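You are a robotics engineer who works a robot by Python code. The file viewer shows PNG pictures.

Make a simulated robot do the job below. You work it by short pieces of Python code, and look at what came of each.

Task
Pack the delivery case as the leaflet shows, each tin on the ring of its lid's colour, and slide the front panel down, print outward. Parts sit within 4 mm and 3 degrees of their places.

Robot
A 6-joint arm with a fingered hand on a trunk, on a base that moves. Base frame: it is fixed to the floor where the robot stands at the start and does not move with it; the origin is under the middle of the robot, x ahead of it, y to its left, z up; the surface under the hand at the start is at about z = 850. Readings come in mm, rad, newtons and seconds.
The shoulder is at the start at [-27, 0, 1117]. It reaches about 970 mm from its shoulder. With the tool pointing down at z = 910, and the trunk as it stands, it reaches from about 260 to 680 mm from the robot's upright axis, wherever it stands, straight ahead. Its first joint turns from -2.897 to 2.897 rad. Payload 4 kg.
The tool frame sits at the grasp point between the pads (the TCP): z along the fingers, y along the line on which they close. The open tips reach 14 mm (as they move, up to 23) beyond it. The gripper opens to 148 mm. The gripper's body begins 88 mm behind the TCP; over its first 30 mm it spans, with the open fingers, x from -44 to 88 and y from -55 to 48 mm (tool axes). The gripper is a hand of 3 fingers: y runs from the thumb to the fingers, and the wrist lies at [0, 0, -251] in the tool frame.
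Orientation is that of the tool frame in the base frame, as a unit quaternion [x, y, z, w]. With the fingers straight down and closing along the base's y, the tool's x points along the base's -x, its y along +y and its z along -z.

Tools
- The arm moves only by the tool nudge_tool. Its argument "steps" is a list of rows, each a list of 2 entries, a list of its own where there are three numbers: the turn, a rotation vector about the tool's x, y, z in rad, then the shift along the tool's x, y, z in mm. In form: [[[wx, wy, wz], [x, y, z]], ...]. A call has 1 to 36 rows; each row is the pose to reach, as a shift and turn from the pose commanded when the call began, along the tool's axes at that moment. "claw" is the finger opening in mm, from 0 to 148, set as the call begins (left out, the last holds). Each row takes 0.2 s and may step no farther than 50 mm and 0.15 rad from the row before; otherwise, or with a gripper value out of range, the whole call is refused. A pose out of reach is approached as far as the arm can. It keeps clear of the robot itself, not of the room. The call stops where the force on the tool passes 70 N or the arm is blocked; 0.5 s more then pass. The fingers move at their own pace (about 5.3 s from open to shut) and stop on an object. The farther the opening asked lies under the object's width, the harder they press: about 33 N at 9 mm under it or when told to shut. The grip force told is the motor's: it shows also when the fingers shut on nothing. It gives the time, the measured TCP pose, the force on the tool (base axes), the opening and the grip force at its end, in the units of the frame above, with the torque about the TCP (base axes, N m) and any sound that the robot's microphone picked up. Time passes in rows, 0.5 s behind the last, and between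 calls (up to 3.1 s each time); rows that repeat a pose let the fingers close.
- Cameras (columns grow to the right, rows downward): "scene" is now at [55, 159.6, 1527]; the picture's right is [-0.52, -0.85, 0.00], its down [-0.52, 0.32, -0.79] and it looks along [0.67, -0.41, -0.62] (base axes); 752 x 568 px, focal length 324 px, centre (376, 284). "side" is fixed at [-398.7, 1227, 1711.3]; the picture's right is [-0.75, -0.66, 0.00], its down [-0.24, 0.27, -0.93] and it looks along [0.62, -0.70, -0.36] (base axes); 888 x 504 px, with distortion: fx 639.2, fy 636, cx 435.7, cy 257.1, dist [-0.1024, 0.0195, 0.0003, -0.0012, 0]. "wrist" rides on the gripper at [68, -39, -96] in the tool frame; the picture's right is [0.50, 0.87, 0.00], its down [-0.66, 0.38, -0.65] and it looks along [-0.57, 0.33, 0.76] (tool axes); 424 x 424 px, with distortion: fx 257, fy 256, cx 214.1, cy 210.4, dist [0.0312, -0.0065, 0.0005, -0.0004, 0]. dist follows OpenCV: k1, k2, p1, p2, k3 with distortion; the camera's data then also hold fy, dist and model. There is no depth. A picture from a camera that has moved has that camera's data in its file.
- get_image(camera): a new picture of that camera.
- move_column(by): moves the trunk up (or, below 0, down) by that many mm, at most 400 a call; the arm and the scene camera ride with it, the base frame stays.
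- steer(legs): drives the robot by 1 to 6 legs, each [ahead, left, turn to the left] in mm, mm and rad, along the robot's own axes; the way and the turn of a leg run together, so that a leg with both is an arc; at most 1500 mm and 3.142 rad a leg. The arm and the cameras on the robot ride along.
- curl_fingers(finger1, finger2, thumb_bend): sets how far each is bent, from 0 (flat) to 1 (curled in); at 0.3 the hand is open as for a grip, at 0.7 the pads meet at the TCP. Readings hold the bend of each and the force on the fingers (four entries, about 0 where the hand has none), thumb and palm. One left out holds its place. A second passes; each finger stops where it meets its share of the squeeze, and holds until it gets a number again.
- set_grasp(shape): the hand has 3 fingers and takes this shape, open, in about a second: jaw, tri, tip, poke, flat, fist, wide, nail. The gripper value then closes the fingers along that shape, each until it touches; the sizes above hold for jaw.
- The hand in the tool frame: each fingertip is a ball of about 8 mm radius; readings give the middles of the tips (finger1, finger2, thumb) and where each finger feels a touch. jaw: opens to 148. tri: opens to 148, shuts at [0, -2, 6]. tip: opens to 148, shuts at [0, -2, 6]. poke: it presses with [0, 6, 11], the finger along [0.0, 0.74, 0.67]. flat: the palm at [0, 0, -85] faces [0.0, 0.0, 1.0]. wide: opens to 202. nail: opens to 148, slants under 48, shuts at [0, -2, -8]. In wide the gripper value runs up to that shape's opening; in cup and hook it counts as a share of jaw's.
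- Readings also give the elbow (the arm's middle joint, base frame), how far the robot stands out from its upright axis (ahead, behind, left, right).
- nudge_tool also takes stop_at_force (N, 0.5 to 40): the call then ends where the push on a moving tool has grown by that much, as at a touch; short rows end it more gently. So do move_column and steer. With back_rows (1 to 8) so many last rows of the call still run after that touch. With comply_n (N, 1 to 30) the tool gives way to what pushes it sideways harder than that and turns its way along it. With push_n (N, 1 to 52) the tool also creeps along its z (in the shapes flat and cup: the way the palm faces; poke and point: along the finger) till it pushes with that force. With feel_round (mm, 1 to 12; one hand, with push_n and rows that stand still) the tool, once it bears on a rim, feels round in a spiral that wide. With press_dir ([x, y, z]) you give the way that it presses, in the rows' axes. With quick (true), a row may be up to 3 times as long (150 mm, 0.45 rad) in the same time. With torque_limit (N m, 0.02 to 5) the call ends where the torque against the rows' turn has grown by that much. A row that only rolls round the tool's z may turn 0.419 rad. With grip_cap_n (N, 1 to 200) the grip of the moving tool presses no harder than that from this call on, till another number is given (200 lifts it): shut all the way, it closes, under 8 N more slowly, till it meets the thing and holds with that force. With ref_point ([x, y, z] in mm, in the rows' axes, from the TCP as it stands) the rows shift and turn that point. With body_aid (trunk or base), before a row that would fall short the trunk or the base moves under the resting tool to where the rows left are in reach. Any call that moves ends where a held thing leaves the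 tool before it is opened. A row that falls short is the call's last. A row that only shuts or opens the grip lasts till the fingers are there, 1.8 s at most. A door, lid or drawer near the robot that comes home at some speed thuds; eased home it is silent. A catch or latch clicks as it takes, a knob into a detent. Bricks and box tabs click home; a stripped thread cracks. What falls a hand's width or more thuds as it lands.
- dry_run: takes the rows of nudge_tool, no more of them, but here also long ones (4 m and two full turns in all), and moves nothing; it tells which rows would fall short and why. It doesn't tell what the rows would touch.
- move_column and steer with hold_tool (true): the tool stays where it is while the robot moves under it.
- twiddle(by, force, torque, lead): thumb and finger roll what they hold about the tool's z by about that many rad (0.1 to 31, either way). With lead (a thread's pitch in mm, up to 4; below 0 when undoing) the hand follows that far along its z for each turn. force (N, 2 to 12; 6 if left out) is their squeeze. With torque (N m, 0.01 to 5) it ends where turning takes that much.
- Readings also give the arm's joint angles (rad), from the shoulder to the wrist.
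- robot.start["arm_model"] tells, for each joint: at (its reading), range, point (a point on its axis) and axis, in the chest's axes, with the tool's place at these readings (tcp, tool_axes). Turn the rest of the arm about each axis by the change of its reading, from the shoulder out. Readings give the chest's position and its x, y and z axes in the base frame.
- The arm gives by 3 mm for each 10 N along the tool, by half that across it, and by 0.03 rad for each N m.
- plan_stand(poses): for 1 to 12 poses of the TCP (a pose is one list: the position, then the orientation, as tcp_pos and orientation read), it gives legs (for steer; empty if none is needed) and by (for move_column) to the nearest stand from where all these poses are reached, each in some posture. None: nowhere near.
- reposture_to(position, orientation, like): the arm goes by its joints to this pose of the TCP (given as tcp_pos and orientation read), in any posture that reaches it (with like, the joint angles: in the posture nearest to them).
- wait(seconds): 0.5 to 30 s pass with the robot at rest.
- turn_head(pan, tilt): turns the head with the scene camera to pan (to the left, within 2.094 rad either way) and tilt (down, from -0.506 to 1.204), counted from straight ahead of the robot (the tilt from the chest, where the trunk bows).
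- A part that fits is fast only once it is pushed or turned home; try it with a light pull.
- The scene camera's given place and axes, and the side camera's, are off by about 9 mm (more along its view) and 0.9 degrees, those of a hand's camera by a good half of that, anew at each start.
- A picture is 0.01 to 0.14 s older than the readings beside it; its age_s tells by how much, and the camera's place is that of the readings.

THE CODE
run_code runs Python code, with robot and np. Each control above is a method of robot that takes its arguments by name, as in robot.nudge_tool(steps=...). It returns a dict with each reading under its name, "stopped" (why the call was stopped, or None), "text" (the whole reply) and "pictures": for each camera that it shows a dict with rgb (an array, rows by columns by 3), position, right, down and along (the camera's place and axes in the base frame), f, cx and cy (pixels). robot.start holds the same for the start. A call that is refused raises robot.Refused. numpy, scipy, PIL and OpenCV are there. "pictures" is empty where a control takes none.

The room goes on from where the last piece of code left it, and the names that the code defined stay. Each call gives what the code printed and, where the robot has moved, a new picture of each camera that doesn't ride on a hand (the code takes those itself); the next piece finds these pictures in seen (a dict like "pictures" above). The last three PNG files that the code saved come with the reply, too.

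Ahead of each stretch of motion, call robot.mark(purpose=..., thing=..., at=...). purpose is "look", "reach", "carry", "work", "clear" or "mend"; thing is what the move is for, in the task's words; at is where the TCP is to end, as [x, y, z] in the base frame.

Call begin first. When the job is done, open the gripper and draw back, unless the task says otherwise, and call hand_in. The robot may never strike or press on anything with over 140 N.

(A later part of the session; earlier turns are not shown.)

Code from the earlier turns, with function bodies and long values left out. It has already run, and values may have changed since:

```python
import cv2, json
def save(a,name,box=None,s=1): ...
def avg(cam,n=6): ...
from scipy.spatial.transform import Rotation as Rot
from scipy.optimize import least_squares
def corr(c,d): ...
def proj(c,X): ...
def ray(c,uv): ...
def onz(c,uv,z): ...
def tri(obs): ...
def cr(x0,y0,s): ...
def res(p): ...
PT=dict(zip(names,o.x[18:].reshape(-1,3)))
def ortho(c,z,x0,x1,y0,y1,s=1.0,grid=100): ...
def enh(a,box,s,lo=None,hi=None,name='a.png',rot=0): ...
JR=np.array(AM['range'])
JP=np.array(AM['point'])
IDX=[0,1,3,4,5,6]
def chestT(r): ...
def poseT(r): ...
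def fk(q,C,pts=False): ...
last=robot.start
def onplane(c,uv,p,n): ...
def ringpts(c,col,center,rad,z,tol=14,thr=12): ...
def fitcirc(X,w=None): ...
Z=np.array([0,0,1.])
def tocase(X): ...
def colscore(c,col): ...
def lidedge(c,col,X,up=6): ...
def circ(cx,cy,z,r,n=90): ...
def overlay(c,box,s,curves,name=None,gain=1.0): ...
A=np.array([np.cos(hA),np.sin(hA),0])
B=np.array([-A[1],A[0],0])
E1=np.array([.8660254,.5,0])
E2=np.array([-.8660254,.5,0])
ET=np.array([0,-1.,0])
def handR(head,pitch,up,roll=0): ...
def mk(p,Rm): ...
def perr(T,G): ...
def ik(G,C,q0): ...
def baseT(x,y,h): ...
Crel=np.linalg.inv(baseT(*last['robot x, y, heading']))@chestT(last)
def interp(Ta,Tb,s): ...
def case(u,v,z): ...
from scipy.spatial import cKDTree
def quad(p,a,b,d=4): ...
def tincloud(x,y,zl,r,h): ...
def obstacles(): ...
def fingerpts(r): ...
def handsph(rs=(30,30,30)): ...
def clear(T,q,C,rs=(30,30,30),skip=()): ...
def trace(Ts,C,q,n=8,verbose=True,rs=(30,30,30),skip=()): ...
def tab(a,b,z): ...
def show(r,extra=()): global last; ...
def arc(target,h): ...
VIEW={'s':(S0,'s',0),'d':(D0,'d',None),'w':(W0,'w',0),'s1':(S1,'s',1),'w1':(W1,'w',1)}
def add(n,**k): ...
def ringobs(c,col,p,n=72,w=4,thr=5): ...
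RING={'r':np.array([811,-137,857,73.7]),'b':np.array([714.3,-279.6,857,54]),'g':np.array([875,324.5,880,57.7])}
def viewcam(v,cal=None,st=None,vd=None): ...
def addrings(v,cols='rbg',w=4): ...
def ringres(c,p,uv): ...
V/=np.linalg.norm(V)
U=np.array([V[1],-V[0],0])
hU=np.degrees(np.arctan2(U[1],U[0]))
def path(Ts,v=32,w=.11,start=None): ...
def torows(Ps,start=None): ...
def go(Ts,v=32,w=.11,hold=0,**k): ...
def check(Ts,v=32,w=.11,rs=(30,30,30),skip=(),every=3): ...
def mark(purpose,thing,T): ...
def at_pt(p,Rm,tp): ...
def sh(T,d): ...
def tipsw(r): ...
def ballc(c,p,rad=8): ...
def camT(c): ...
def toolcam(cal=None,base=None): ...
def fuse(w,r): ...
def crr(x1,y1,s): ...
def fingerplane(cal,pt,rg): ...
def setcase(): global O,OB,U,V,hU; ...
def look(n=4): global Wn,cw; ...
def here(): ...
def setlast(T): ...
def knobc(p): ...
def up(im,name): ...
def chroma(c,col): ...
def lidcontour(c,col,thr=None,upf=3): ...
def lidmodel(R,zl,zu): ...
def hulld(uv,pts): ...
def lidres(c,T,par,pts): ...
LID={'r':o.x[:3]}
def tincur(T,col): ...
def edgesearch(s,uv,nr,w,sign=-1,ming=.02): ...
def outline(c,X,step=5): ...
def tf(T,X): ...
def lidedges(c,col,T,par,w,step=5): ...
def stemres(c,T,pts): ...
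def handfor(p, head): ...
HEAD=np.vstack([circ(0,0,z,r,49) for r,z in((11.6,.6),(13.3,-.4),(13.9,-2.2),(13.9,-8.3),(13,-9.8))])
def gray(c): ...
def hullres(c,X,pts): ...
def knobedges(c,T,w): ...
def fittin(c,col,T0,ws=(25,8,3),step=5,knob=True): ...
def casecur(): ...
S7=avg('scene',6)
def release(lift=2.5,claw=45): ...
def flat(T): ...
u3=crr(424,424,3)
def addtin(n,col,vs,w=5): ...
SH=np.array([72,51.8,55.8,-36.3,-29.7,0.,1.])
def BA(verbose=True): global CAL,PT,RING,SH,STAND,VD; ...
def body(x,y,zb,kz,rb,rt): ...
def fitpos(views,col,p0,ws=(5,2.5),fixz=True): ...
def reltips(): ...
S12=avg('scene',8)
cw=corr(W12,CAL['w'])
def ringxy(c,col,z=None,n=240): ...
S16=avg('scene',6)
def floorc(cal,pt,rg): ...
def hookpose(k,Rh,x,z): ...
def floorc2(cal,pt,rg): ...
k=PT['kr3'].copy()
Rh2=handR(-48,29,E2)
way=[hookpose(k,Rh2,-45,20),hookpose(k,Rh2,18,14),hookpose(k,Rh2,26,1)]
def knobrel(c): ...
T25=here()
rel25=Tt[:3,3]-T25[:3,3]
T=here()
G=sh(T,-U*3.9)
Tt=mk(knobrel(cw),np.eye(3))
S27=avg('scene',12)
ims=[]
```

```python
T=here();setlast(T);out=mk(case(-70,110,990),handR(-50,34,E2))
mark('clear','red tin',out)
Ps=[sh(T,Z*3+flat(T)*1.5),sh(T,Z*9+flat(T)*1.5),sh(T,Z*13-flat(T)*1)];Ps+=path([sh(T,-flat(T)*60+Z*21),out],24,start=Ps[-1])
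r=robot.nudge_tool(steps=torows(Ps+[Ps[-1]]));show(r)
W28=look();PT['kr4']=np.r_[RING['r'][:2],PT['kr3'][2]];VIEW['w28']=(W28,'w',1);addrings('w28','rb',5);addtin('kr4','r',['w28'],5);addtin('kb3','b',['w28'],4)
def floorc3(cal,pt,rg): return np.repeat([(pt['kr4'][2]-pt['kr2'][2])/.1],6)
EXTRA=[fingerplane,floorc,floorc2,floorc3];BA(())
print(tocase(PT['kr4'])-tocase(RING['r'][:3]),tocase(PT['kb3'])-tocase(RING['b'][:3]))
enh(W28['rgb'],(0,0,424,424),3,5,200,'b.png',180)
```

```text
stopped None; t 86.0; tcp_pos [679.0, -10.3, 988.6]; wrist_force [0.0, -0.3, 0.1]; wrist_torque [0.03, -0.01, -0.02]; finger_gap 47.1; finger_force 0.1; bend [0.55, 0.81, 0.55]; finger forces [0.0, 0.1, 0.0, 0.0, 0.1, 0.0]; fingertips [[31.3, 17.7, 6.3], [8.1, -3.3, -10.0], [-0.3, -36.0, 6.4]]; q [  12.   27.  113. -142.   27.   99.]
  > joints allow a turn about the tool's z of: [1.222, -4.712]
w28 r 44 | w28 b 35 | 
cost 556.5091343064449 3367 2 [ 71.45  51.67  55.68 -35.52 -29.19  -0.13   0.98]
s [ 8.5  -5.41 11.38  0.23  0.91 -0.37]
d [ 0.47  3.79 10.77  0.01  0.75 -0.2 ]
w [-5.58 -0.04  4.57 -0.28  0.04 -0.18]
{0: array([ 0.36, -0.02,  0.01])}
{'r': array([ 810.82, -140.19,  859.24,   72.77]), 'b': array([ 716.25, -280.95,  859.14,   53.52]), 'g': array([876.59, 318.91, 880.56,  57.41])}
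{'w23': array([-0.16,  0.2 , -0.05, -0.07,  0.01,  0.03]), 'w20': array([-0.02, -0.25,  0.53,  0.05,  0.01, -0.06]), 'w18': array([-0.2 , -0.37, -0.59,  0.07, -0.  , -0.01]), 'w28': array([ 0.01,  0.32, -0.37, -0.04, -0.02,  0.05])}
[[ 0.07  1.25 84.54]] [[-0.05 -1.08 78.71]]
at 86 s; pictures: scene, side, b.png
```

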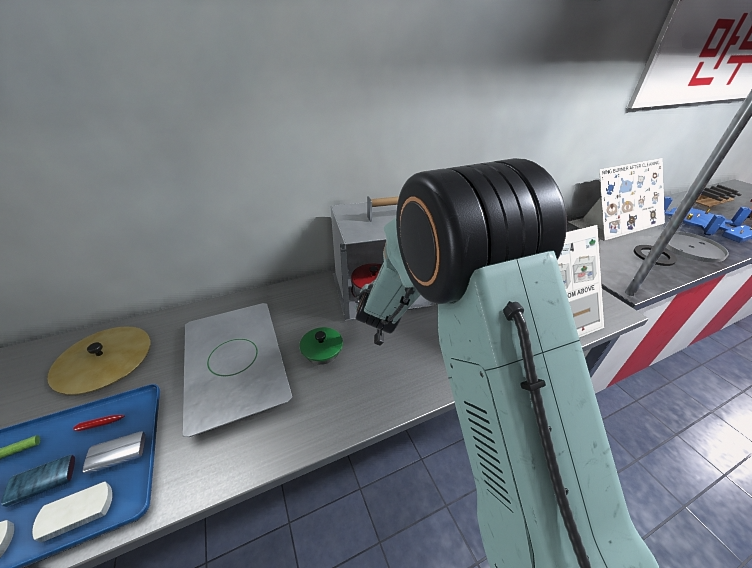

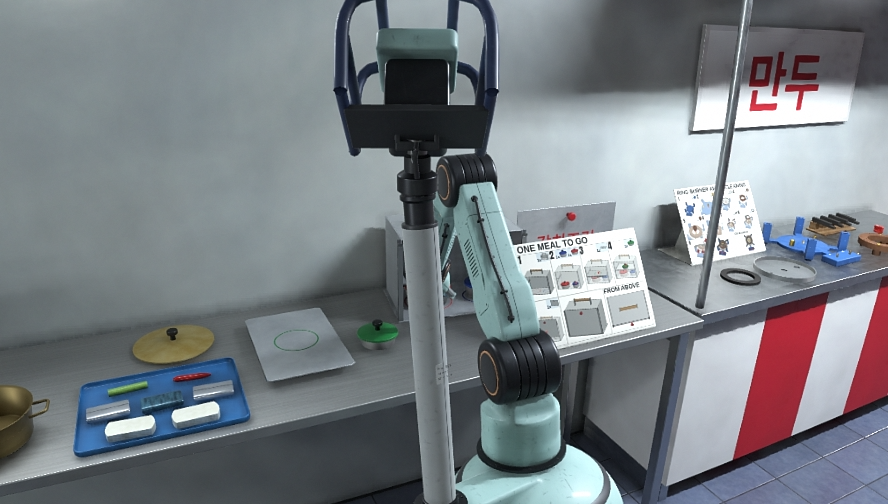

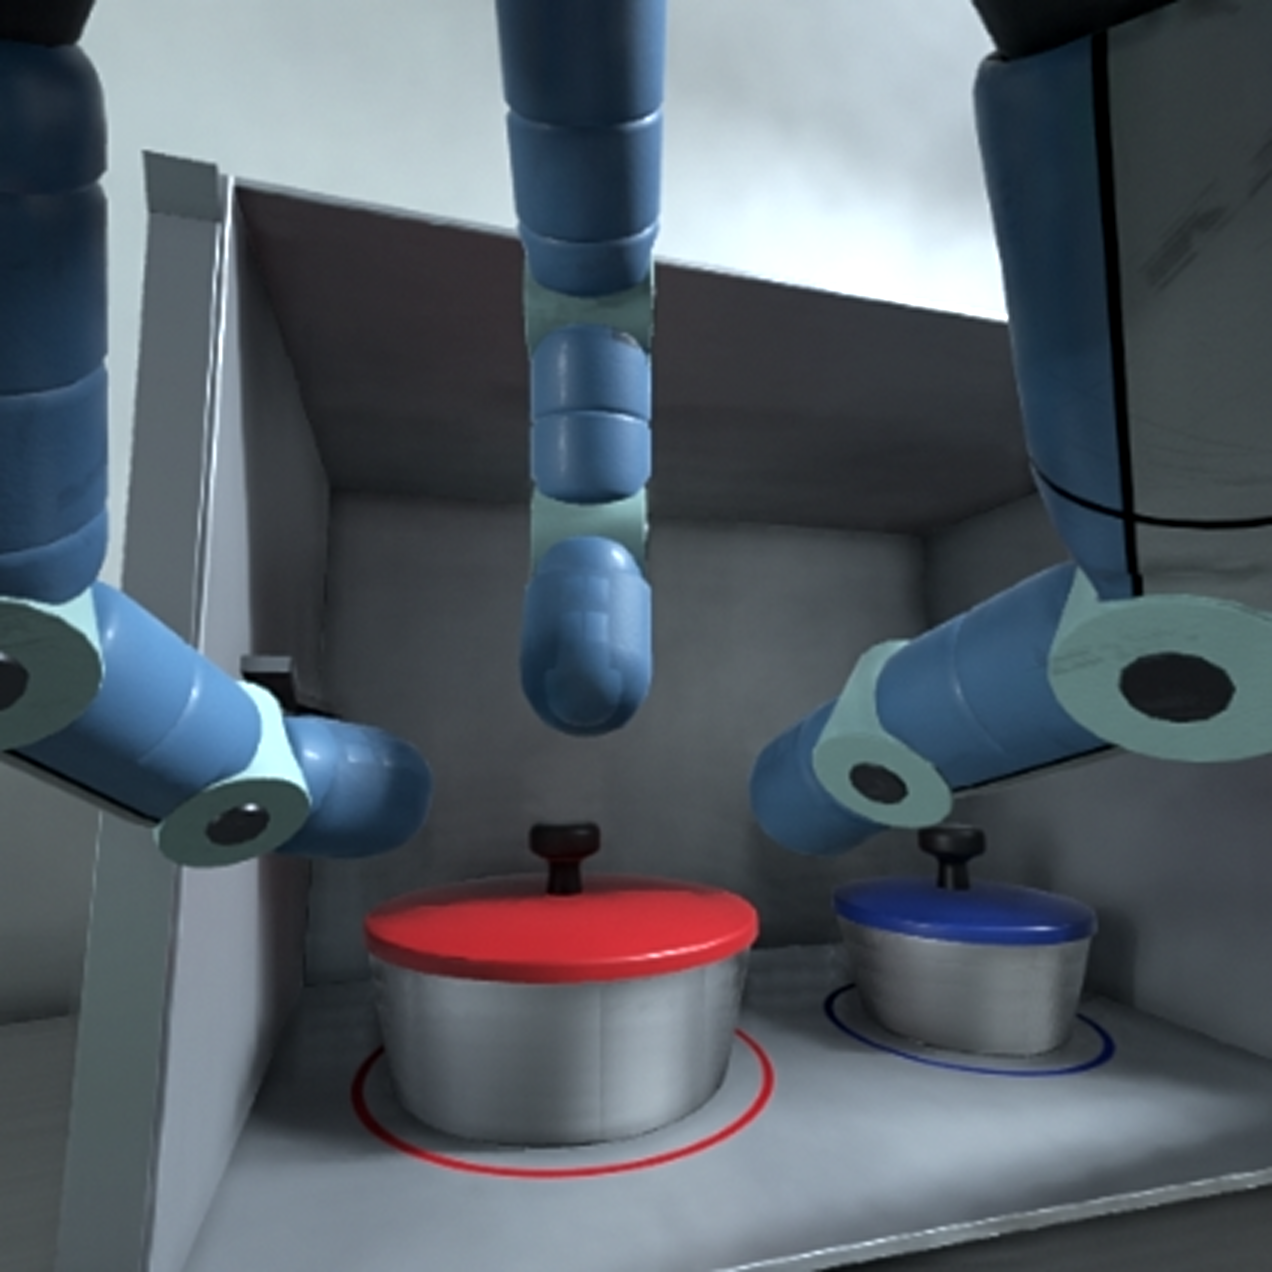

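```python
setcase()
def L(*p,n=6): return np.vstack([np.linspace(case(*a),case(*b),n) for a,b in zip(p[:-1],p[1:])])
def rectify(c,p0,ex,ey,w,h,s,lo=None,hi=None,grid=10,lab=(0,0),sg=(1,1)):
    xs=(np.arange(int(w*s))+.5)/s;ys=(np.arange(int(h*s))+.5)/s;X,Y=np.meshgrid(xs,ys)
    uv=proj(c,p0+X.reshape(-1,1)*ex+Y.reshape(-1,1)*ey)-.5
    b=cv2.remap(c['rgb'].astype(np.float32),uv[:,0].reshape(X.shape).astype(np.float32),uv[:,1].reshape(X.shape).astype(np.float32),cv2.INTER_CUBIC)
    lo=np.percentile(b,1) if lo is None else lo;hi=np.percentile(b,97) if hi is None else hi
    im=(np.clip((b-lo)/(hi-lo),0,1)*255).astype(np.uint8)
    for x in range(0,int(w),grid):
        for y in range(0,int(h),grid): cv2.circle(im,(int(x*s),int(y*s)),1,(255,255,0),-1)
        if x%(2*grid)==0 or s*grid>40: cv2.putText(im,str(lab[0]+sg[0]*x),(int(x*s)-8,10),0,.35,(255,60,60))
    for y in range(grid,int(h),grid): cv2.putText(im,str(lab[1]+sg[1]*y),(3,int(y*s)+3),0,.35,(255,60,60))
    return im
ims=[rectify(c,case(-20,-179.5,1010),U,-Z,260,50,5.5,lab=(-20,1010),sg=(1,-1),lo=10,hi=130) for c in(viewcam('w2'),viewcam('w3'),viewcam('w11'),viewcam('w18'),viewcam('w15'))]
save(np.vstack(ims),'a.png')
ims=[rectify(viewcam(v),case(u,205,1120),-V,-Z,50,160,6,lab=(205,1120),sg=(-1,-1)) for v,u in(('w28',0),('w28',-8),('w28',42),('w10',-8),('w10',4))]
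save(np.hstack(ims),'b.png')
ims=[rectify(viewcam(v),case(u,-160,1120),-V,-Z,50,160,6,lab=(-160,1120),sg=(-1,-1)) for v,u in(('w2',0),('w2',-8),('w3',0),('w11',0),('s',-8))]
save(np.hstack(ims),'c.png')
```

```text
[ 677.89 -141.47    0.  ] -33.392874373772756
at 86 s; pictures: a.png, b.png, c.png
```

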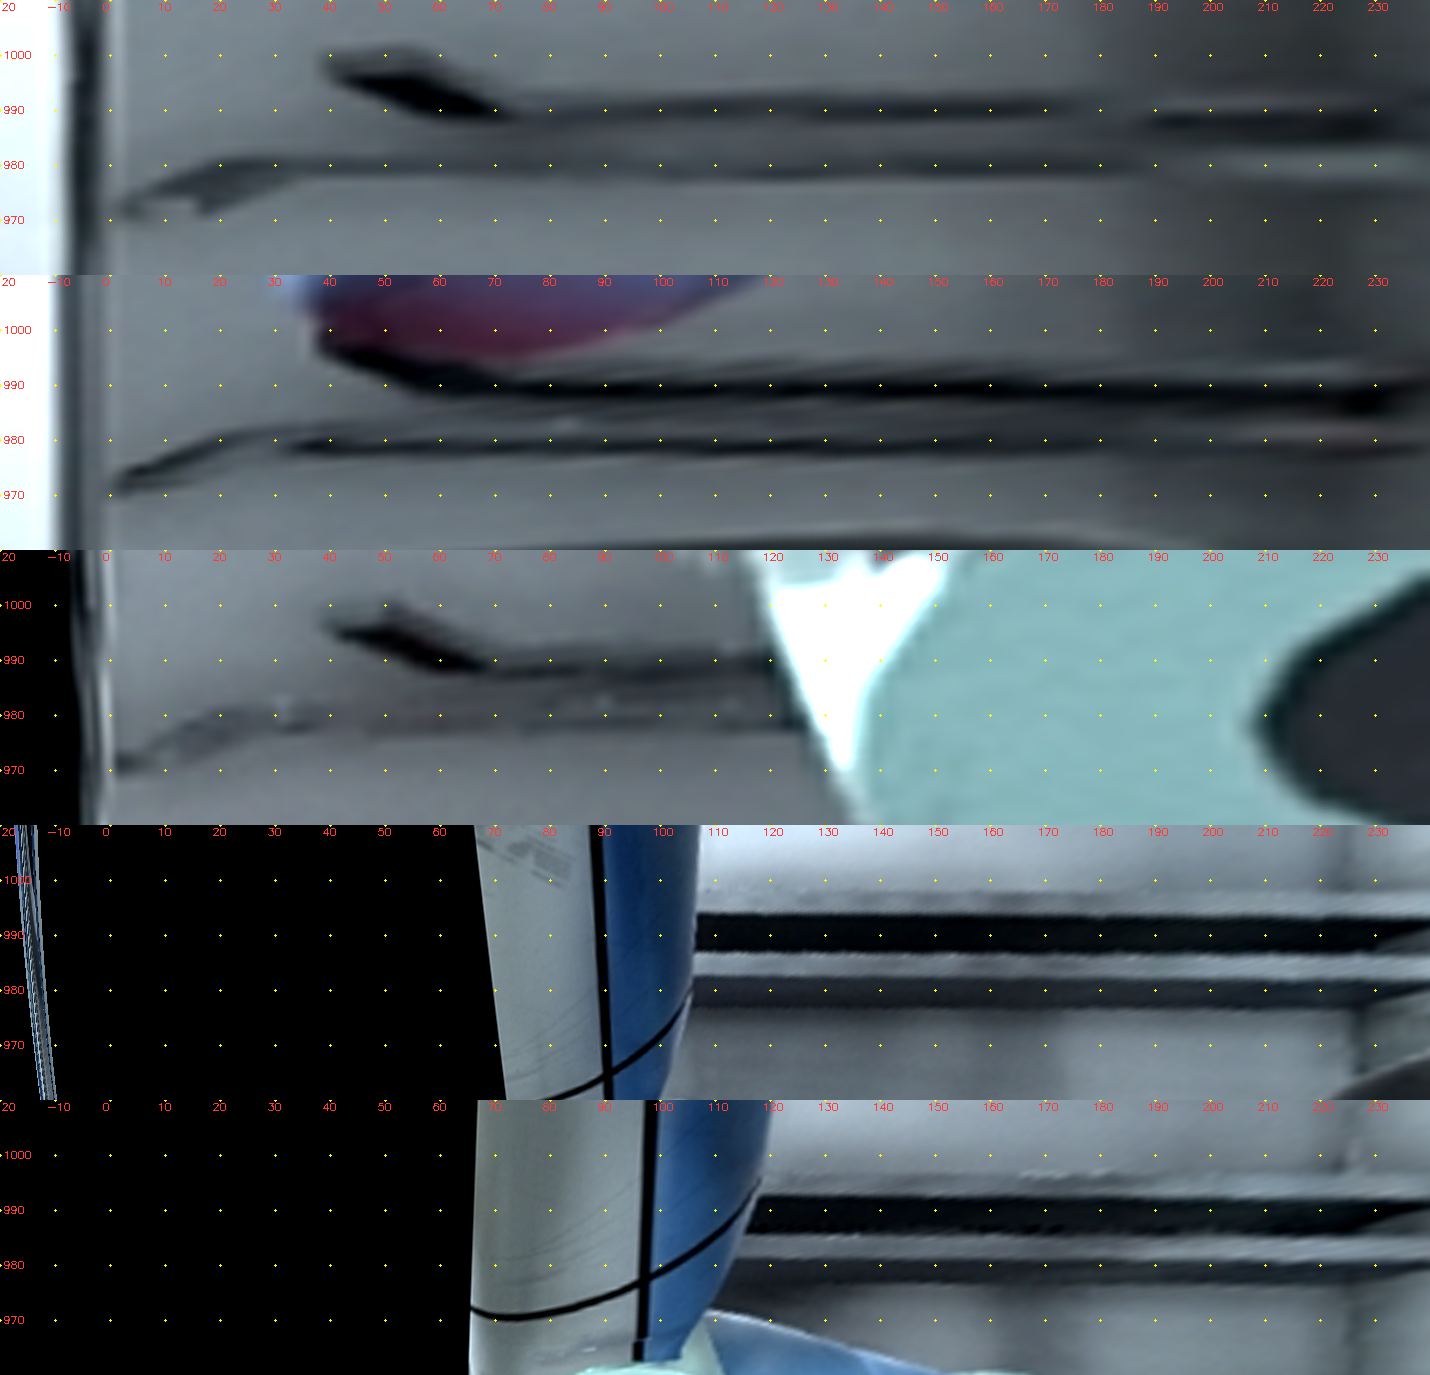

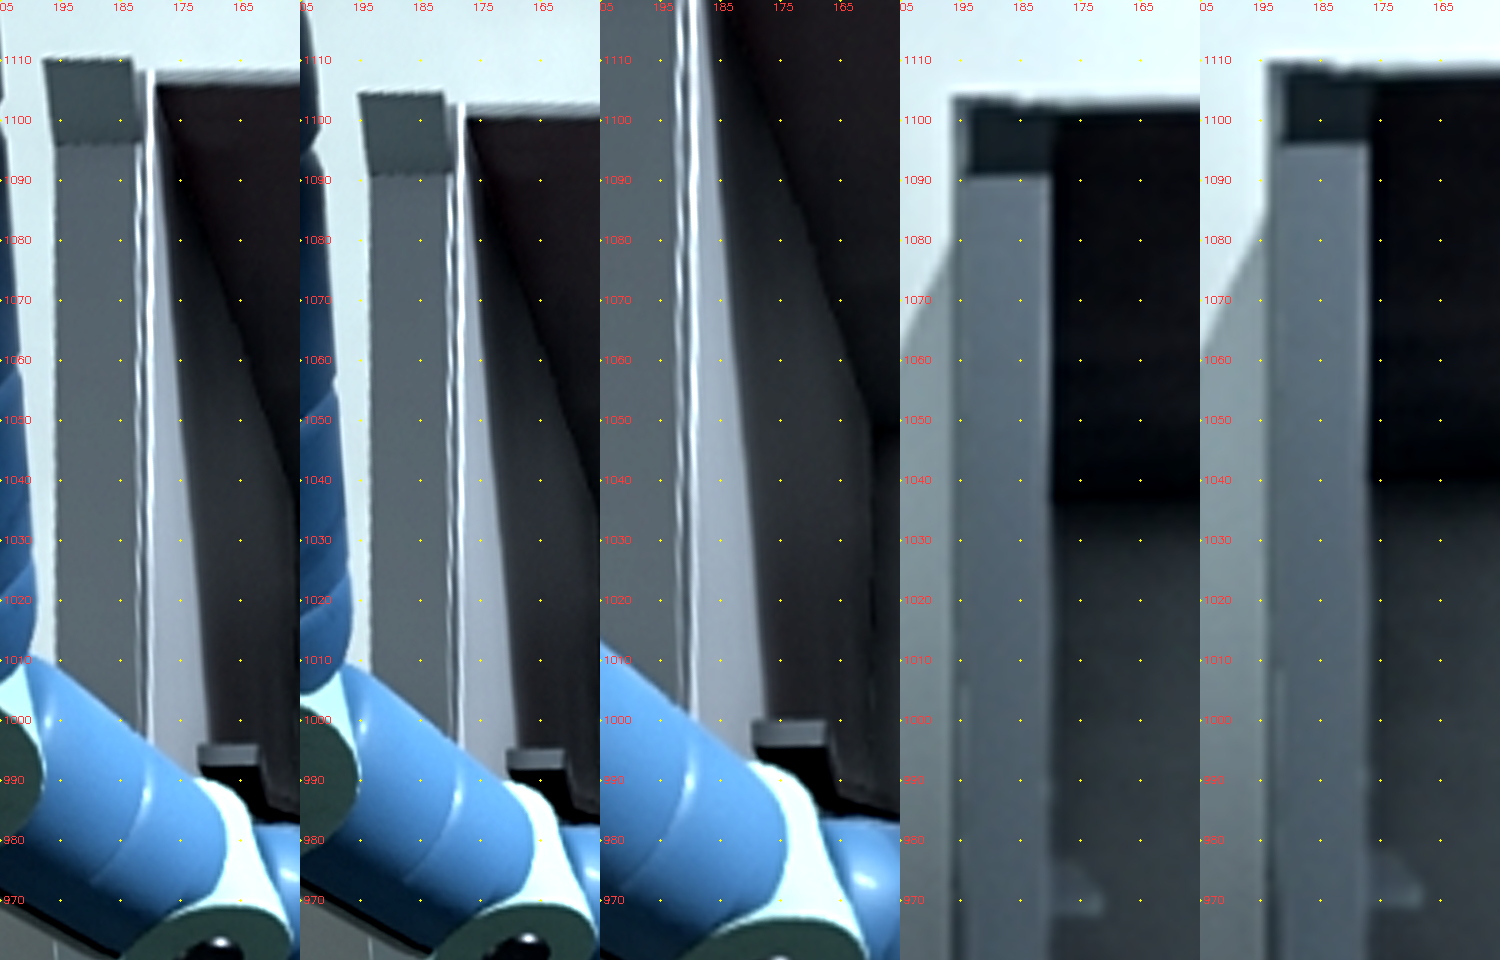

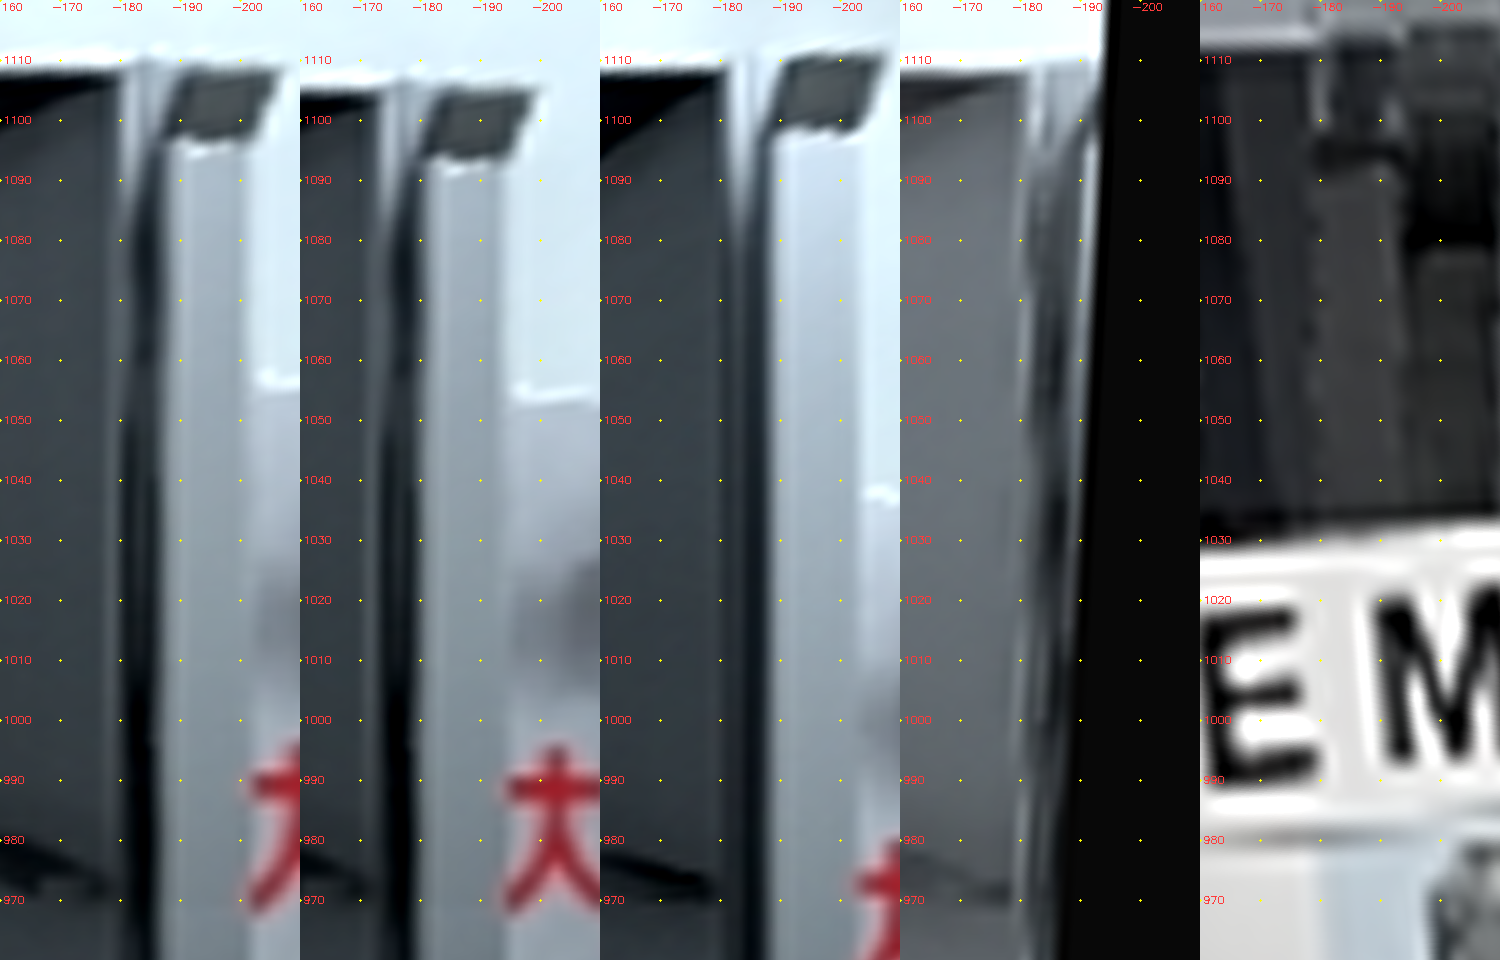

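```python
zs=RING['g'][2]-.2;cen=np.r_[RING['g'][:2],zs]
def fitline_edges(cams,P0,P1,w=3,n=40):
    out=[]
    for c in cams:
        X=np.linspace(P0,P1,n);ok=((X-c['position'])@c['along'])>30;X=X[ok]
        if len(X)<2: continue
        uv=proj(c,X);t=proj(c,X+(P1-P0)*1e-3)-uv;t/=np.linalg.norm(t,axis=1)[:,None]
        out.append((c,edgesearch(gray(c),uv,np.c_[t[:,1],-t[:,0]],w,0,6)))
    return out
hs=-24.8;SA=A.copy();SB=B.copy()
for it in range(2):
    res_={}
    for nm,(p0,p1) in dict(near=((-177,-90),(-177,90)),far=((177,-90),(177,90)),left=((-165,111),(165,111)),right=((-165,-111),(165,-111))).items():
        for v in('s1','w1','d','s'):
            for c,e in fitline_edges([viewcam(v)],cen+p0[0]*SA+p0[1]*SB,cen+p1[0]*SA+p1[1]*SB):
                X=(onz(c,e,zs)-cen)@np.array([SA,SB]).T;i=0 if nm in('near','far') else 1
                o=least_squares(lambda p:X[:,i]-p[0]-p[1]*X[:,1-i],[np.median(X[:,i]),0],loss='cauchy',f_scale=.7)
                if it: print(nm,v,len(e),o.x[0].round(1),np.degrees(o.x[1]*(1 if i else -1)).round(2))
ims=[rectify(viewcam(v),cen+A*200+B*130,-B,-A,260,400,2.6,grid=20,lab=(130,200),sg=(-1,-1)) for v in('s1','w1')]
save(np.hstack(ims),'a.png')
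a=rectify(viewcam('w9'),cen-A*140-B*60,-B,-A,70,50,12,grid=5,lab=(-60,-140),sg=(-1,-1));
b=rectify(viewcam('w10'),cen-A*140-B*60,-B,-A,70,50,12,grid=5,lab=(-60,-140),sg=(-1,-1));save(np.vstack([a,b]),'b.png')
a=rectify(viewcam('w9'),cen-A*177-B*60+Z*10,-B,-Z,70,45,12,grid=5,lab=(-60,10),sg=(-1,-1));
b=rectify(viewcam('w10'),cen-A*177-B*60+Z*10,-B,-Z,70,45,12,grid=5,lab=(-60,10),sg=(-1,-1));save(np.vstack([a,b]),'c.png')
```

```text
near s1 40 -179.4 -0.17
near w1 40 -179.5 0.24
near d 40 -182.8 -0.16
near s 40 -179.8 0.19
far s1 40 177.5 0.22
far w1 27 180.1 -2.12
far d 40 178.0 -0.05
far s 40 177.5 0.16
left s1 40 110.2 0.18
left w1 40 110.1 0.11
left d 40 110.6 -0.01
left s 40 109.9 0.14
right s1 40 -110.9 0.11
right w1 40 -113.3 0.3
right d 40 -110.6 -0.06
right s 40 -112.3 0.14
at 86 s; pictures: a.png, b.png, c.png
```

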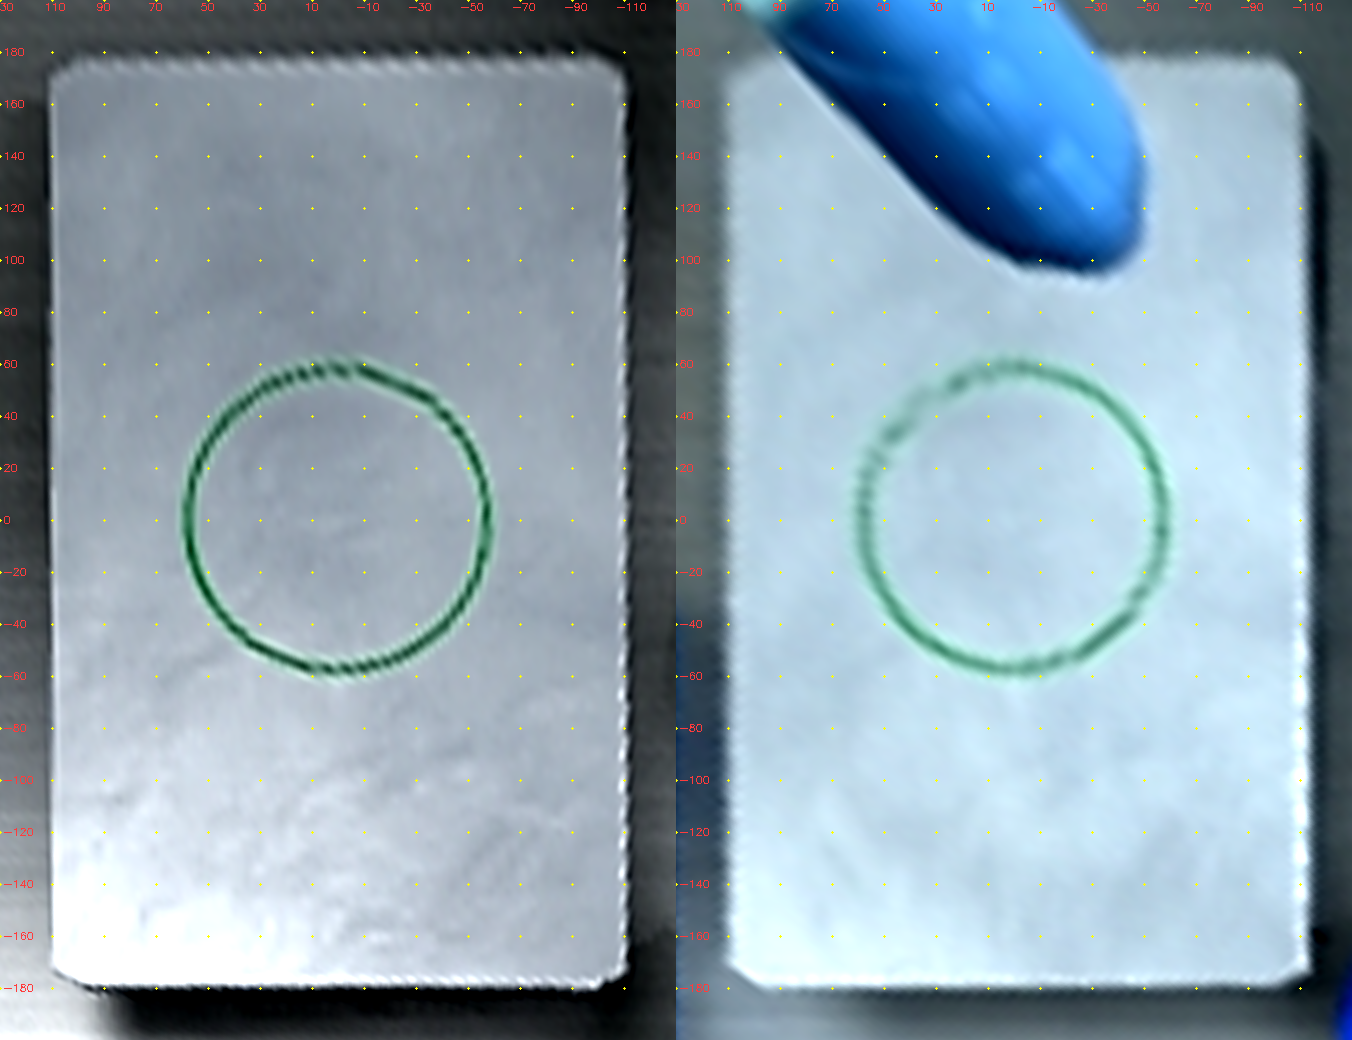

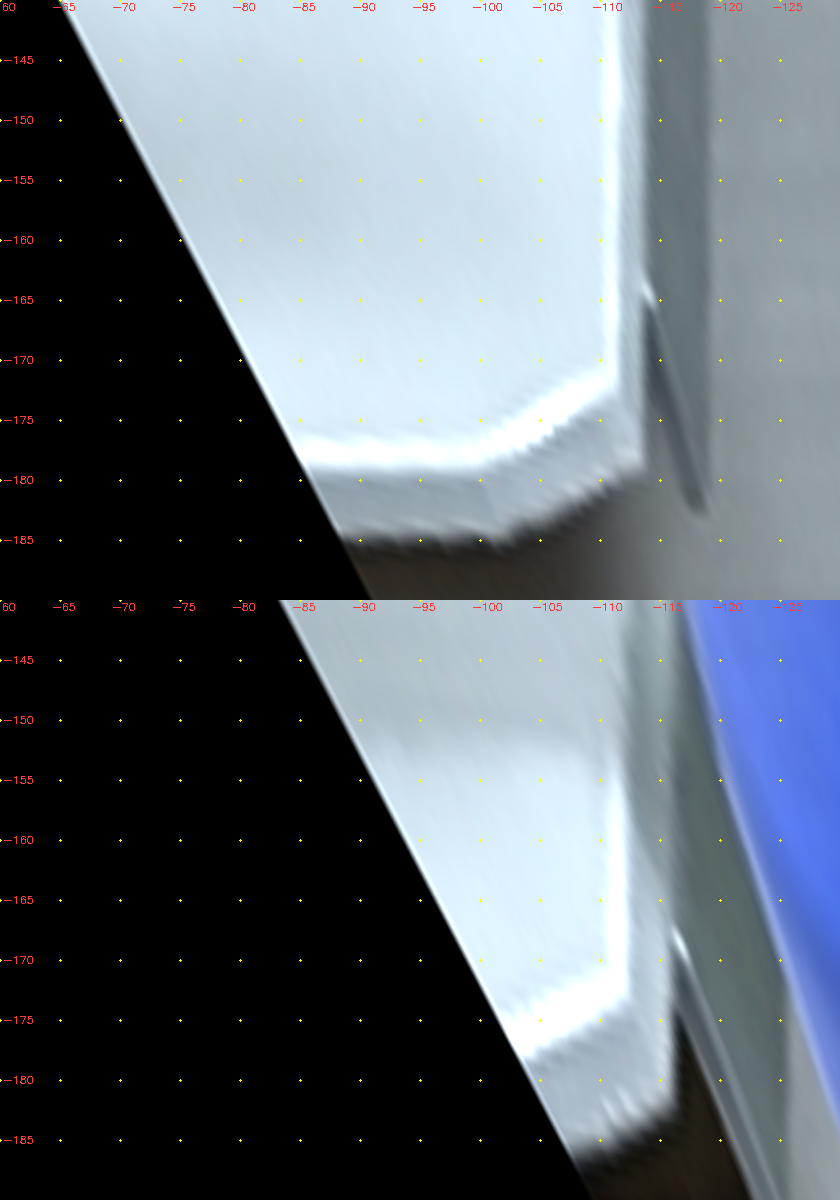

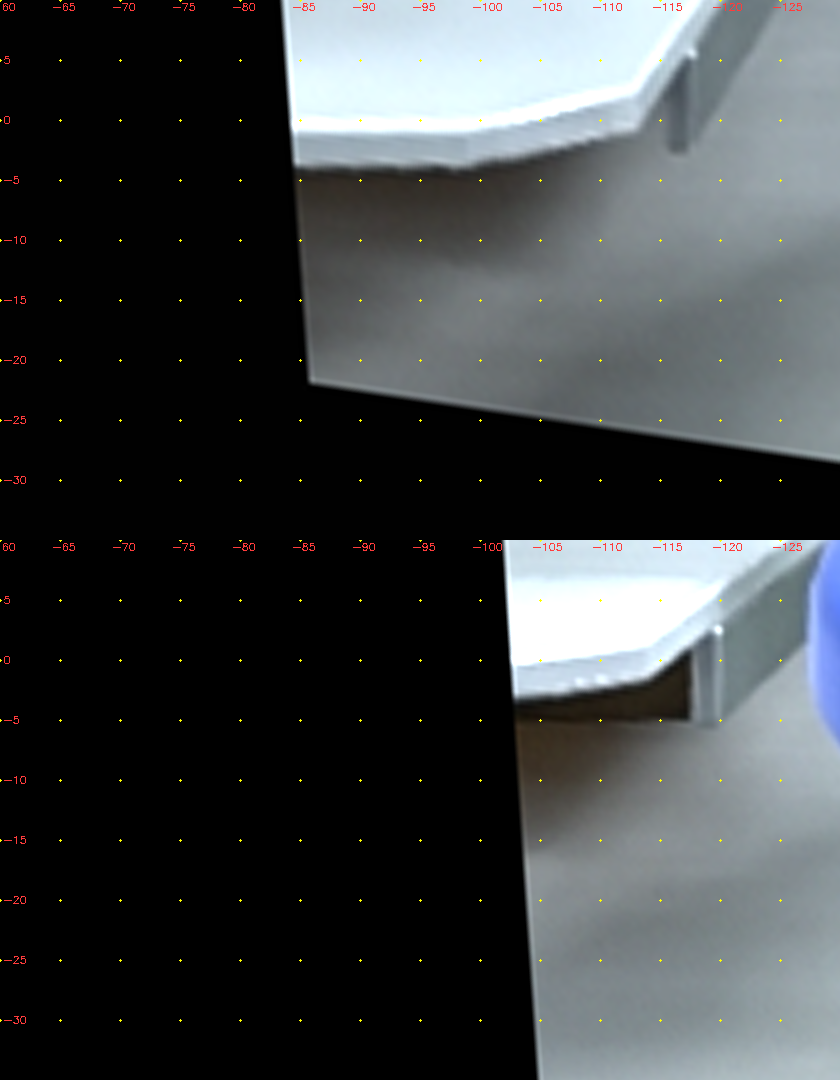

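```python
# finger knuckles from the wrist pictures
ct=toolcam()
def knuck(uv,e,hw):
    n=np.cross([0,0,1.],e);n*=np.sign(ct['position']@n);X=onplane(ct,uv,n*hw,n)[0];return np.array([X@e,X[2]]).round(1)
u25=crr(424,424,2.5)
print('r31',[knuck(u3(*p),e,hw) for p,e,hw in(((1125,683),ET,9.5),((840,768),ET,9),((20,677),E1,9.5),((280,808),E1,9))])
print('r36',[knuck(u25(*p),e,hw) for p,e,hw in(((980,572),ET,9.5),((731,652),ET,9),((197,686),E1,9))])
print('r82',[knuck(np.array(p)/2.5,e,hw) for p,e,hw in(((-5,485),ET,9.5),((38,281),ET,9))])
print('rims',knuck(u3(1007,655),ET,9.5),knuck(u3(1140,755),ET,9.5),knuck(u3(1110,594),ET,9.5),knuck(u3(779,745),ET,9),knuck(u3(910,790),ET,9))
ZT=851.2
def obstacles():
    ob={}
    ob['case']=np.vstack([quad(case(0,-182,1107),232*U,364*V),quad(case(-8,179.7,855),240*U,255*Z,2),quad(case(-8,-179.7,855),240*U,255*Z,2),quad(case(228,-180,855),360*V,255*Z),quad(case(-8,180,855),14*V,255*Z,2),quad(case(-8,-194,855),14*V,255*Z,2),quad(case(100,-92,1160),25*U,184*V),quad(case(100,-92,1110),50*Z,184*V)])
    ob['leaf']=np.vstack([quad(PT['lBL']+A*d,PT['lTL']-PT['lBL'],PT['lTR']-PT['lTL'],3) for d in(0,3.5)])
    for c_,n in(('r','kr4'),('b','kb3'),('g','kg')): ob[c_]=tincloud(*(PT[n]-[0,0,31.5]),LID[c_][0],28)
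    ob['slat']=quad(cen-A*105-B*100-Z*3,210*A,200*B)
    return {k:cKDTree(v) for k,v in ob.items()}
OB=obstacles()
SHO=np.array([(-177.5,-98.5),(-171.5,-110.5),(171.5,-110.5),(177.5,-98.5),(177.5,98.5),(171.5,110.5),(-171.5,110.5),(-177.5,98.5),(-177.5,-98.5)]);SHO=np.c_[SHO,np.zeros(9)]
SHP=np.vstack([np.linspace(a,b,int(np.linalg.norm(b-a)/3)+2) for a,b in zip(SHO[:-1],SHO[1:])])
def shelfT(p,head,tx=0,ty=0): return mk(p,Rot.from_euler('ZYX',[head,ty,tx],degrees=True).as_matrix())
HS=mk([-127,-55,-10],handR(0,-3,-E2))   # hand in shelf frame
def sclear(Ts): 
    P_=tf(Ts,SHP);return {k:int(OB[k].query(P_)[0].min()) for k in('case','leaf')}
def splan(Ss,C,q,n=8):
    for i in range(len(Ss)-1):
        D={};jm=np.zeros(7);bad=False
        for s in np.linspace(0,1,n+1)[1:]:
            S_=interp(Ss[i]@HS,Ss[i+1]@HS,s);q,e=ik(S_,C,q);bad|=bool(((q<JR[:,0]-1e-6)|(q>JR[:,1]+1e-6)).any());jm=np.maximum(jm,abs(q))
            d=clear(S_,q,C,(37,5,37));d.update({'S'+k:v for k,v in sclear(S_@np.linalg.inv(HS)).items()})
            for k,v in d.items(): D[k]=min(D.get(k,999),v)
        print(i+1,np.degrees(q[IDX]).round(0),'err %.1f max5 %.0f'%(e,np.degrees(jm[5])),'LIMIT' if bad else '',{k:v for k,v in D.items() if v<50})
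    return q
def byhand(a,b,z,head): 
    T=shelfT([0,0,0],head);return sh(T,tab(a,b,z)-T[:3,:3]@np.array([-127,-55,0]))
for a_,b_ in((60,560),(60,640),(80,720)):
    p=a_*A+b_*B;C=baseT(p[0],p[1],-.292)@Crel;print(a_,b_)
    q=trace([mk(tab(520,520,1000),handR(-45,25,-E2)),mk(tab(460,602,905),handR(-24.8,10,-E2)),mk(tab(535,602,905),handR(-24.8,10,-E2))],C,np.radians([0,30,0,125,-145,55,-70]))
    splan([byhand(534,602,940,-24.8),byhand(500,620,990,-55),byhand(490,600,990,-85),byhand(490,520,990,-108),byhand(500,400,988,-110),shelfT(case(-97,-15,987),-114.8),shelfT(case(-70,0,985),hU-90),shelfT(case(0,0,985),hU-90)],C,q)
```

```text
r31 [array([ 57.4, -43.6]), array([ 39.7, -15.7]), array([ 55.8, -43. ]), array([ 45.7, -11.6])]
r36 [array([ 60.3, -45.1]), array([ 43.9, -16.1]), array([ 50.3, -12.3])]
r82 [array([ 65.4, -48. ]), array([ 78. , -16.9])]
rims [ 48.9 -42.1] [ 61.7 -36.5] [ 52.9 -51.5] [ 32.2 -14.8] [ 47.3 -17.4]
60 560
1 [  -5.   55.  152. -166.  114.  -53.] err 0.0 min5 64 step 24 LIMIT {'tab': 3}
2 [  -1.   49.  142. -170.   99.  -57.] err 0.0 min5 99 step 2 LIMIT {'slat': 8, 'tab': 3}
1 [ -27.   45.  135. -114.   99.  -55.] err 0.0 max5 114  {'slat': 42, 'tab': 28}
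2 [-28.  48. 116. -84.  98. -69.] err 0.0 max5 98  {'Scase': 15}
3 [-17.  50. 105. -74. 101. -76.] err 0.0 max5 101  {'Scase': 0}
4 [ -3.  49. 109. -84.  95. -74.] err 0.0 max5 100  {'Scase': 16, 'Sleaf': 16}
5 [ 11.  51. 102. -93.  91. -79.] err 0.0 max5 94  {'slat': 44, 'Scase': 0, 'Sleaf': 5}
6 [  9.  58.  81. -84.  96. -92.] err 0.0 max5 96  {'g': 16, 'slat': 33, 'Scase': 0, 'Sleaf': 7}
7 [  10.   67.   59.  -86.   96. -106.] err 0.0 max5 96  {'case': -2, 'g': 15, 'slat': 33, 'Scase': 2, 'Sleaf': 19}
60 640
1 [  18.   55.  152. -190.  115.  -64.] err 0.0 min5 64 step 26 LIMIT {'tab': 3}
2 [  15.   49.  142. -187.   99.  -60.] err 0.0 min5 99 step 2 LIMIT {'slat': 8, 'tab': 3}
1 [ -14.   45.  141. -126.  103.  -50.] err 0.0 max5 116 LIMIT {'slat': 42, 'tab': 28}
2 [-19.  46. 124. -93.  95. -63.] err 0.0 max5 101  {'Scase': 15}
3 [ -8.  48. 111. -81.  96. -73.] err 0.0 max5 96  {'Scase': 0}
4 [  7.  48. 111. -93.  91. -73.] err 0.0 max5 96  {'Scase': 16, 'Sleaf': 16}
5 [  20.   52.  100. -101.   86.  -80.] err 0.0 max5 91  {'slat': 44, 'Scase': 0, 'Sleaf': 5}
6 [ 17.  59.  79. -90.  91. -94.] err 0.0 max5 91  {'g': 16, 'slat': 33, 'Scase': 0, 'Sleaf': 7}
7 [  17.   69.   56.  -90.   91. -107.] err 0.0 max5 91  {'case': -2, 'g': 15, 'slat': 33, 'Scase': 2, 'Sleaf': 19}
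80 720
1 [  40.   55.  150. -214.  110.  -73.] err 0.0 min5 64 step 45 LIMIT {'tab': 3}
2 [  32.   50.  141. -204.   98.  -64.] err 0.0 min5 98 step 2 LIMIT {'slat': 8, 'tab': 3}
1 [   1.   47.  147. -140.  110.  -46.] err 0.0 max5 119 LIMIT {'slat': 42, 'tab': 28}
2 [  -9.   45.  132. -102.   95.  -55.] err 0.0 max5 108  {'Scase': 15}
3 [  1.  46. 118. -90.  93. -68.] err 0.0 max5 95  {'Scase': 0}
4 [  17.   48.  114. -103.   88.  -70.] err 0.0 max5 92  {'Scase': 16, 'Sleaf': 16}
5 [  29.   53.   99. -109.   82.  -79.] err 0.0 max5 88  {'slat': 44, 'Scase': 0, 'Sleaf': 5}
6 [ 25.  59.  80. -96.  86. -93.] err 0.0 max5 86  {'g': 16, 'slat': 33, 'Scase': 0, 'Sleaf': 7}
7 [  24.   69.   57.  -94.   85. -106.] err 0.0 max5 85  {'case': -2, 'g': 15, 'slat': 33, 'Scase': 2, 'Sleaf': 19}
at 86 s; pictures: none, as the robot has not moved
```

```python
from scipy.optimize import minimize
def fingerpts(r):
    if r is None: J=np.array([[37,-95],[37,-40],[37,-6],[37,15.]])
    else:
        f_=lambda *v:np.interp(r,[-10,8,31,82],v)
        J=np.array([[37,-95],[f_(50,50,56.5,65.5),f_(-42,-42,-43.5,-47.5)],[f_(16,26,43,78),f_(-15,-12,-13.5,-16)],[r,f_(-10,6,6,6)]])
    return np.vstack([np.linspace(a,b,5) for a,b in zip(J[:-1],J[1:])])
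def quickik(G,C):
    # wrist distance and bend, closed form
    Ci=np.linalg.inv(C);g=Ci@G;w=g[:3,3]-g[:3,2]*251-JP[1];az=np.arctan2(w[1],w[0]);r=np.hypot(w[0],w[1]);D=np.linalg.norm(w);l1=376.3;l2=347.7
    c=np.clip((D*D+l2*l2-l1*l1)/(2*D*l2),-1,1);pit=np.arctan2(-w[2],r)+np.arccos(c)+np.arcsin(38/l2)
    f_=np.array([np.cos(az)*np.cos(pit),np.sin(az)*np.cos(pit),-np.sin(pit)]);return D,np.degrees(np.arccos(f_@g[:3,2]))
p=55*A+470*B;Cs=baseT(p[0],p[1],-.292)@Crel
def corridor(b,z=988): 
    return shelfT(tab(576.3,b,z),-114.8)
S_a=byhand(534,602,960,-24.8);S_z=corridor(300)
def cost(x,pr=False):
    W=[S_a]+[byhand(a,b,990,h) for a,b,h in x.reshape(-1,3)*[10,10,3]]+[S_z];c=0
    Ps=path([w@HS for w in W[1:]],v=20,w=.06,start=W[0]@HS);mn=[999,0,999]
    for G in Ps:
        P_=tf(G@np.linalg.inv(HS),SHP[::3]);d=min(OB['case'].query(P_)[0].min(),OB['leaf'].query(P_)[0].min(),930-(P_@A).max());D,j5=quickik(G,Cs)
        c+=(max(0,25-d)**2+3*max(0,j5-104)**2+max(0,300-D)**2)/len(Ps);mn=[min(mn[0],d),max(mn[1],j5),min(mn[2],D)]
        if pr: print((G[:3,3]@np.array([A,B]).T).round(0),round(d),round(j5),round(D),end=' | ')
    Pp=np.array([G[:3,3] for G in Ps]);return c+np.linalg.norm(np.diff(Pp,axis=0),axis=1).sum()/20
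S_z=shelfT(tab(558,290,990),-112)
o=minimize(cost,(np.array([[470,590,-55],[430,520,-88]])/[10,10,3]).ravel(),method='Nelder-Mead',options=dict(maxfev=150,xatol=.3,fatol=.1));print(o.x.reshape(-1,3)*[10,10,3],o.fun);cost(o.x,True);XW=o.x.reshape(-1,3)*[10,10,3]
print()
q=trace([mk(tab(520,480,1000),handR(-45,25,-E2)),mk(tab(462,602,905),handR(-24.8,10,-E2)),mk(tab(535,602,905),handR(-24.8,10,-E2))],Cs,np.radians([0,30,0,125,-145,55,-70]),rs=(None,50,None))
splan([S_a]+[byhand(a,b,990,h) for a,b,h in XW]+[S_z,corridor(200),shelfT(case(-97,-15,987),-114.8),shelfT(case(-70,0,985),hU-90),shelfT(case(0,0,985),hU-90)],Cs,q);print(last['stands out'])
```

```text
[[476.81 590.35 -56.44]
 [399.08 563.65 -88.1 ]] 17.71066237459329
[532. 602.] 90 107 340 | [529. 601.] 88 106 340 | [523. 601.] 86 105 341 | [518. 600.] 86 103 343 | [512. 599.] 86 102 346 | [506. 597.] 88 101 350 | [499. 596.] 92 100 355 | [493. 594.] 89 99 361 | [486. 593.] 67 99 367 | [480. 591.] 47 98 374 | [472. 589.] 30 98 382 | [463. 588.] 26 98 390 | [453. 586.] 34 98 397 | [443. 585.] 41 98 403 | [432. 583.] 46 99 410 | [422. 580.] 47 99 416 | [413. 577.] 46 100 421 | [406. 573.] 40 100 427 | [401. 569.] 31 100 433 | [399. 563.] 25 101 438 | [400. 555.] 25 101 444 | [404. 544.] 31 101 449 | [410. 531.] 43 101 454 | [419. 516.] 51 101 460 | [430. 499.] 54 101 467 | [444. 480.] 54 101 476 | [459. 460.] 49 101 487 | [476. 438.] 41 101 501 | [490. 422.] 32 101 513 | [497. 414.] 25 101 520 | 
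1 [ -25.   51.  146. -146.  102.  -49.] err 0.0 min5 64 step 21 LIMIT {'tab': -9}
2 [ -18.   48.  137. -154.   93.  -57.] err 0.0 min5 93 step 1  {'slat': 24, 'tab': -9}
1 [ -37.   46.  129. -103.   98.  -59.] err 0.0 max5 106  {'tab': 39, 'Scase': 38}
2 [-41.  48. 118. -69. 101. -65.] err 0.0 max5 101  {'Scase': 25}
3 [-14.  51. 100. -73. 101. -79.] err 0.0 max5 101  {'Scase': 11, 'Sleaf': 24}
4 [ -4.  52.  98. -80.  98. -81.] err 0.0 max5 101  {'g': 49, 'slat': 42, 'Scase': 6, 'Sleaf': 1}
5 [  1.  51. 100. -84.  95. -80.] err 0.0 max5 98  {'slat': 42, 'Scase': 0, 'Sleaf': 5}
6 [  0.  59.  79. -78. 102. -93.] err 0.0 max5 102  {'g': 16, 'slat': 33, 'Scase': 0, 'Sleaf': 7}
7 [   2.   68.   56.  -82.  103. -107.] err 0.0 max5 103  {'case': -7, 'g': 15, 'slat': 33, 'Scase': 2, 'Sleaf': 19}
[626.0, 283.0, 364.0, 260.0]
at 86 s; pictures: none, as the robot has not moved
```

```python
pn=55*A+470*B;hn=-0.03;Bn=baseT(pn[0],pn[1],hn);Bc=baseT(*last['robot x, y, heading'])
setlast(here());Rs=handR(-24.7,11,-E2)
above=mk(cen-A*215-B*55+Z*85,handR(-26,18,-E2));tgt=Bc@np.linalg.inv(Bn)@above
mid=mk(case(-170,160,1005),handR(-48,28,E2,-90));T=here()
print(last['joint angles']);check([mid,tgt],v=30,w=.14,rs=(82,50,82),every=4)
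```

```text
[0.218, 0.476, 0.0, 1.967, -2.482, 0.464, 1.723]
1 [  12.   27.  113. -142.   27.   96.] err 0.0 min5 27 step 1  {'case': 52}
2 [  10.   23.  120. -143.   32.   69.] err 0.0 min5 28 step 7  {'g': 58}
3 [   7.   20.  127. -144.   38.   41.] err 0.0 min5 34 step 7  {}
4 [   3.   18.  134. -144.   46.   13.] err 0.0 min5 40 step 7  {}
5 [  -3.   20.  142. -143.   58.  -14.] err 0.0 min5 49 step 7  {}
6 [ -10.   24.  148. -143.   72.  -37.] err 0.0 min5 61 step 6 LIMIT {}
7 [ -15.   30.  153. -142.   82.  -55.] err 0.0 min5 74 step 4 LIMIT {'tab': 53}
25 would fall short: row 21, 22, 23, 24, 25 (row 21: joint 3 at its end (1 is at the shoulder); short by 8.0 mm and 0.07 rad; the last pose is in reach with the trunk moved by -250.0 mm; with body_aid the robot looks for a place from which the rows are in reach)
fingertips at the last pose, as now bent (base frame): [[544.0, 183.0, 980.0], [551.0, 218.0, 977.0], [585.0, 230.0, 980.0]]
at 86 s; pictures: scene, side
```

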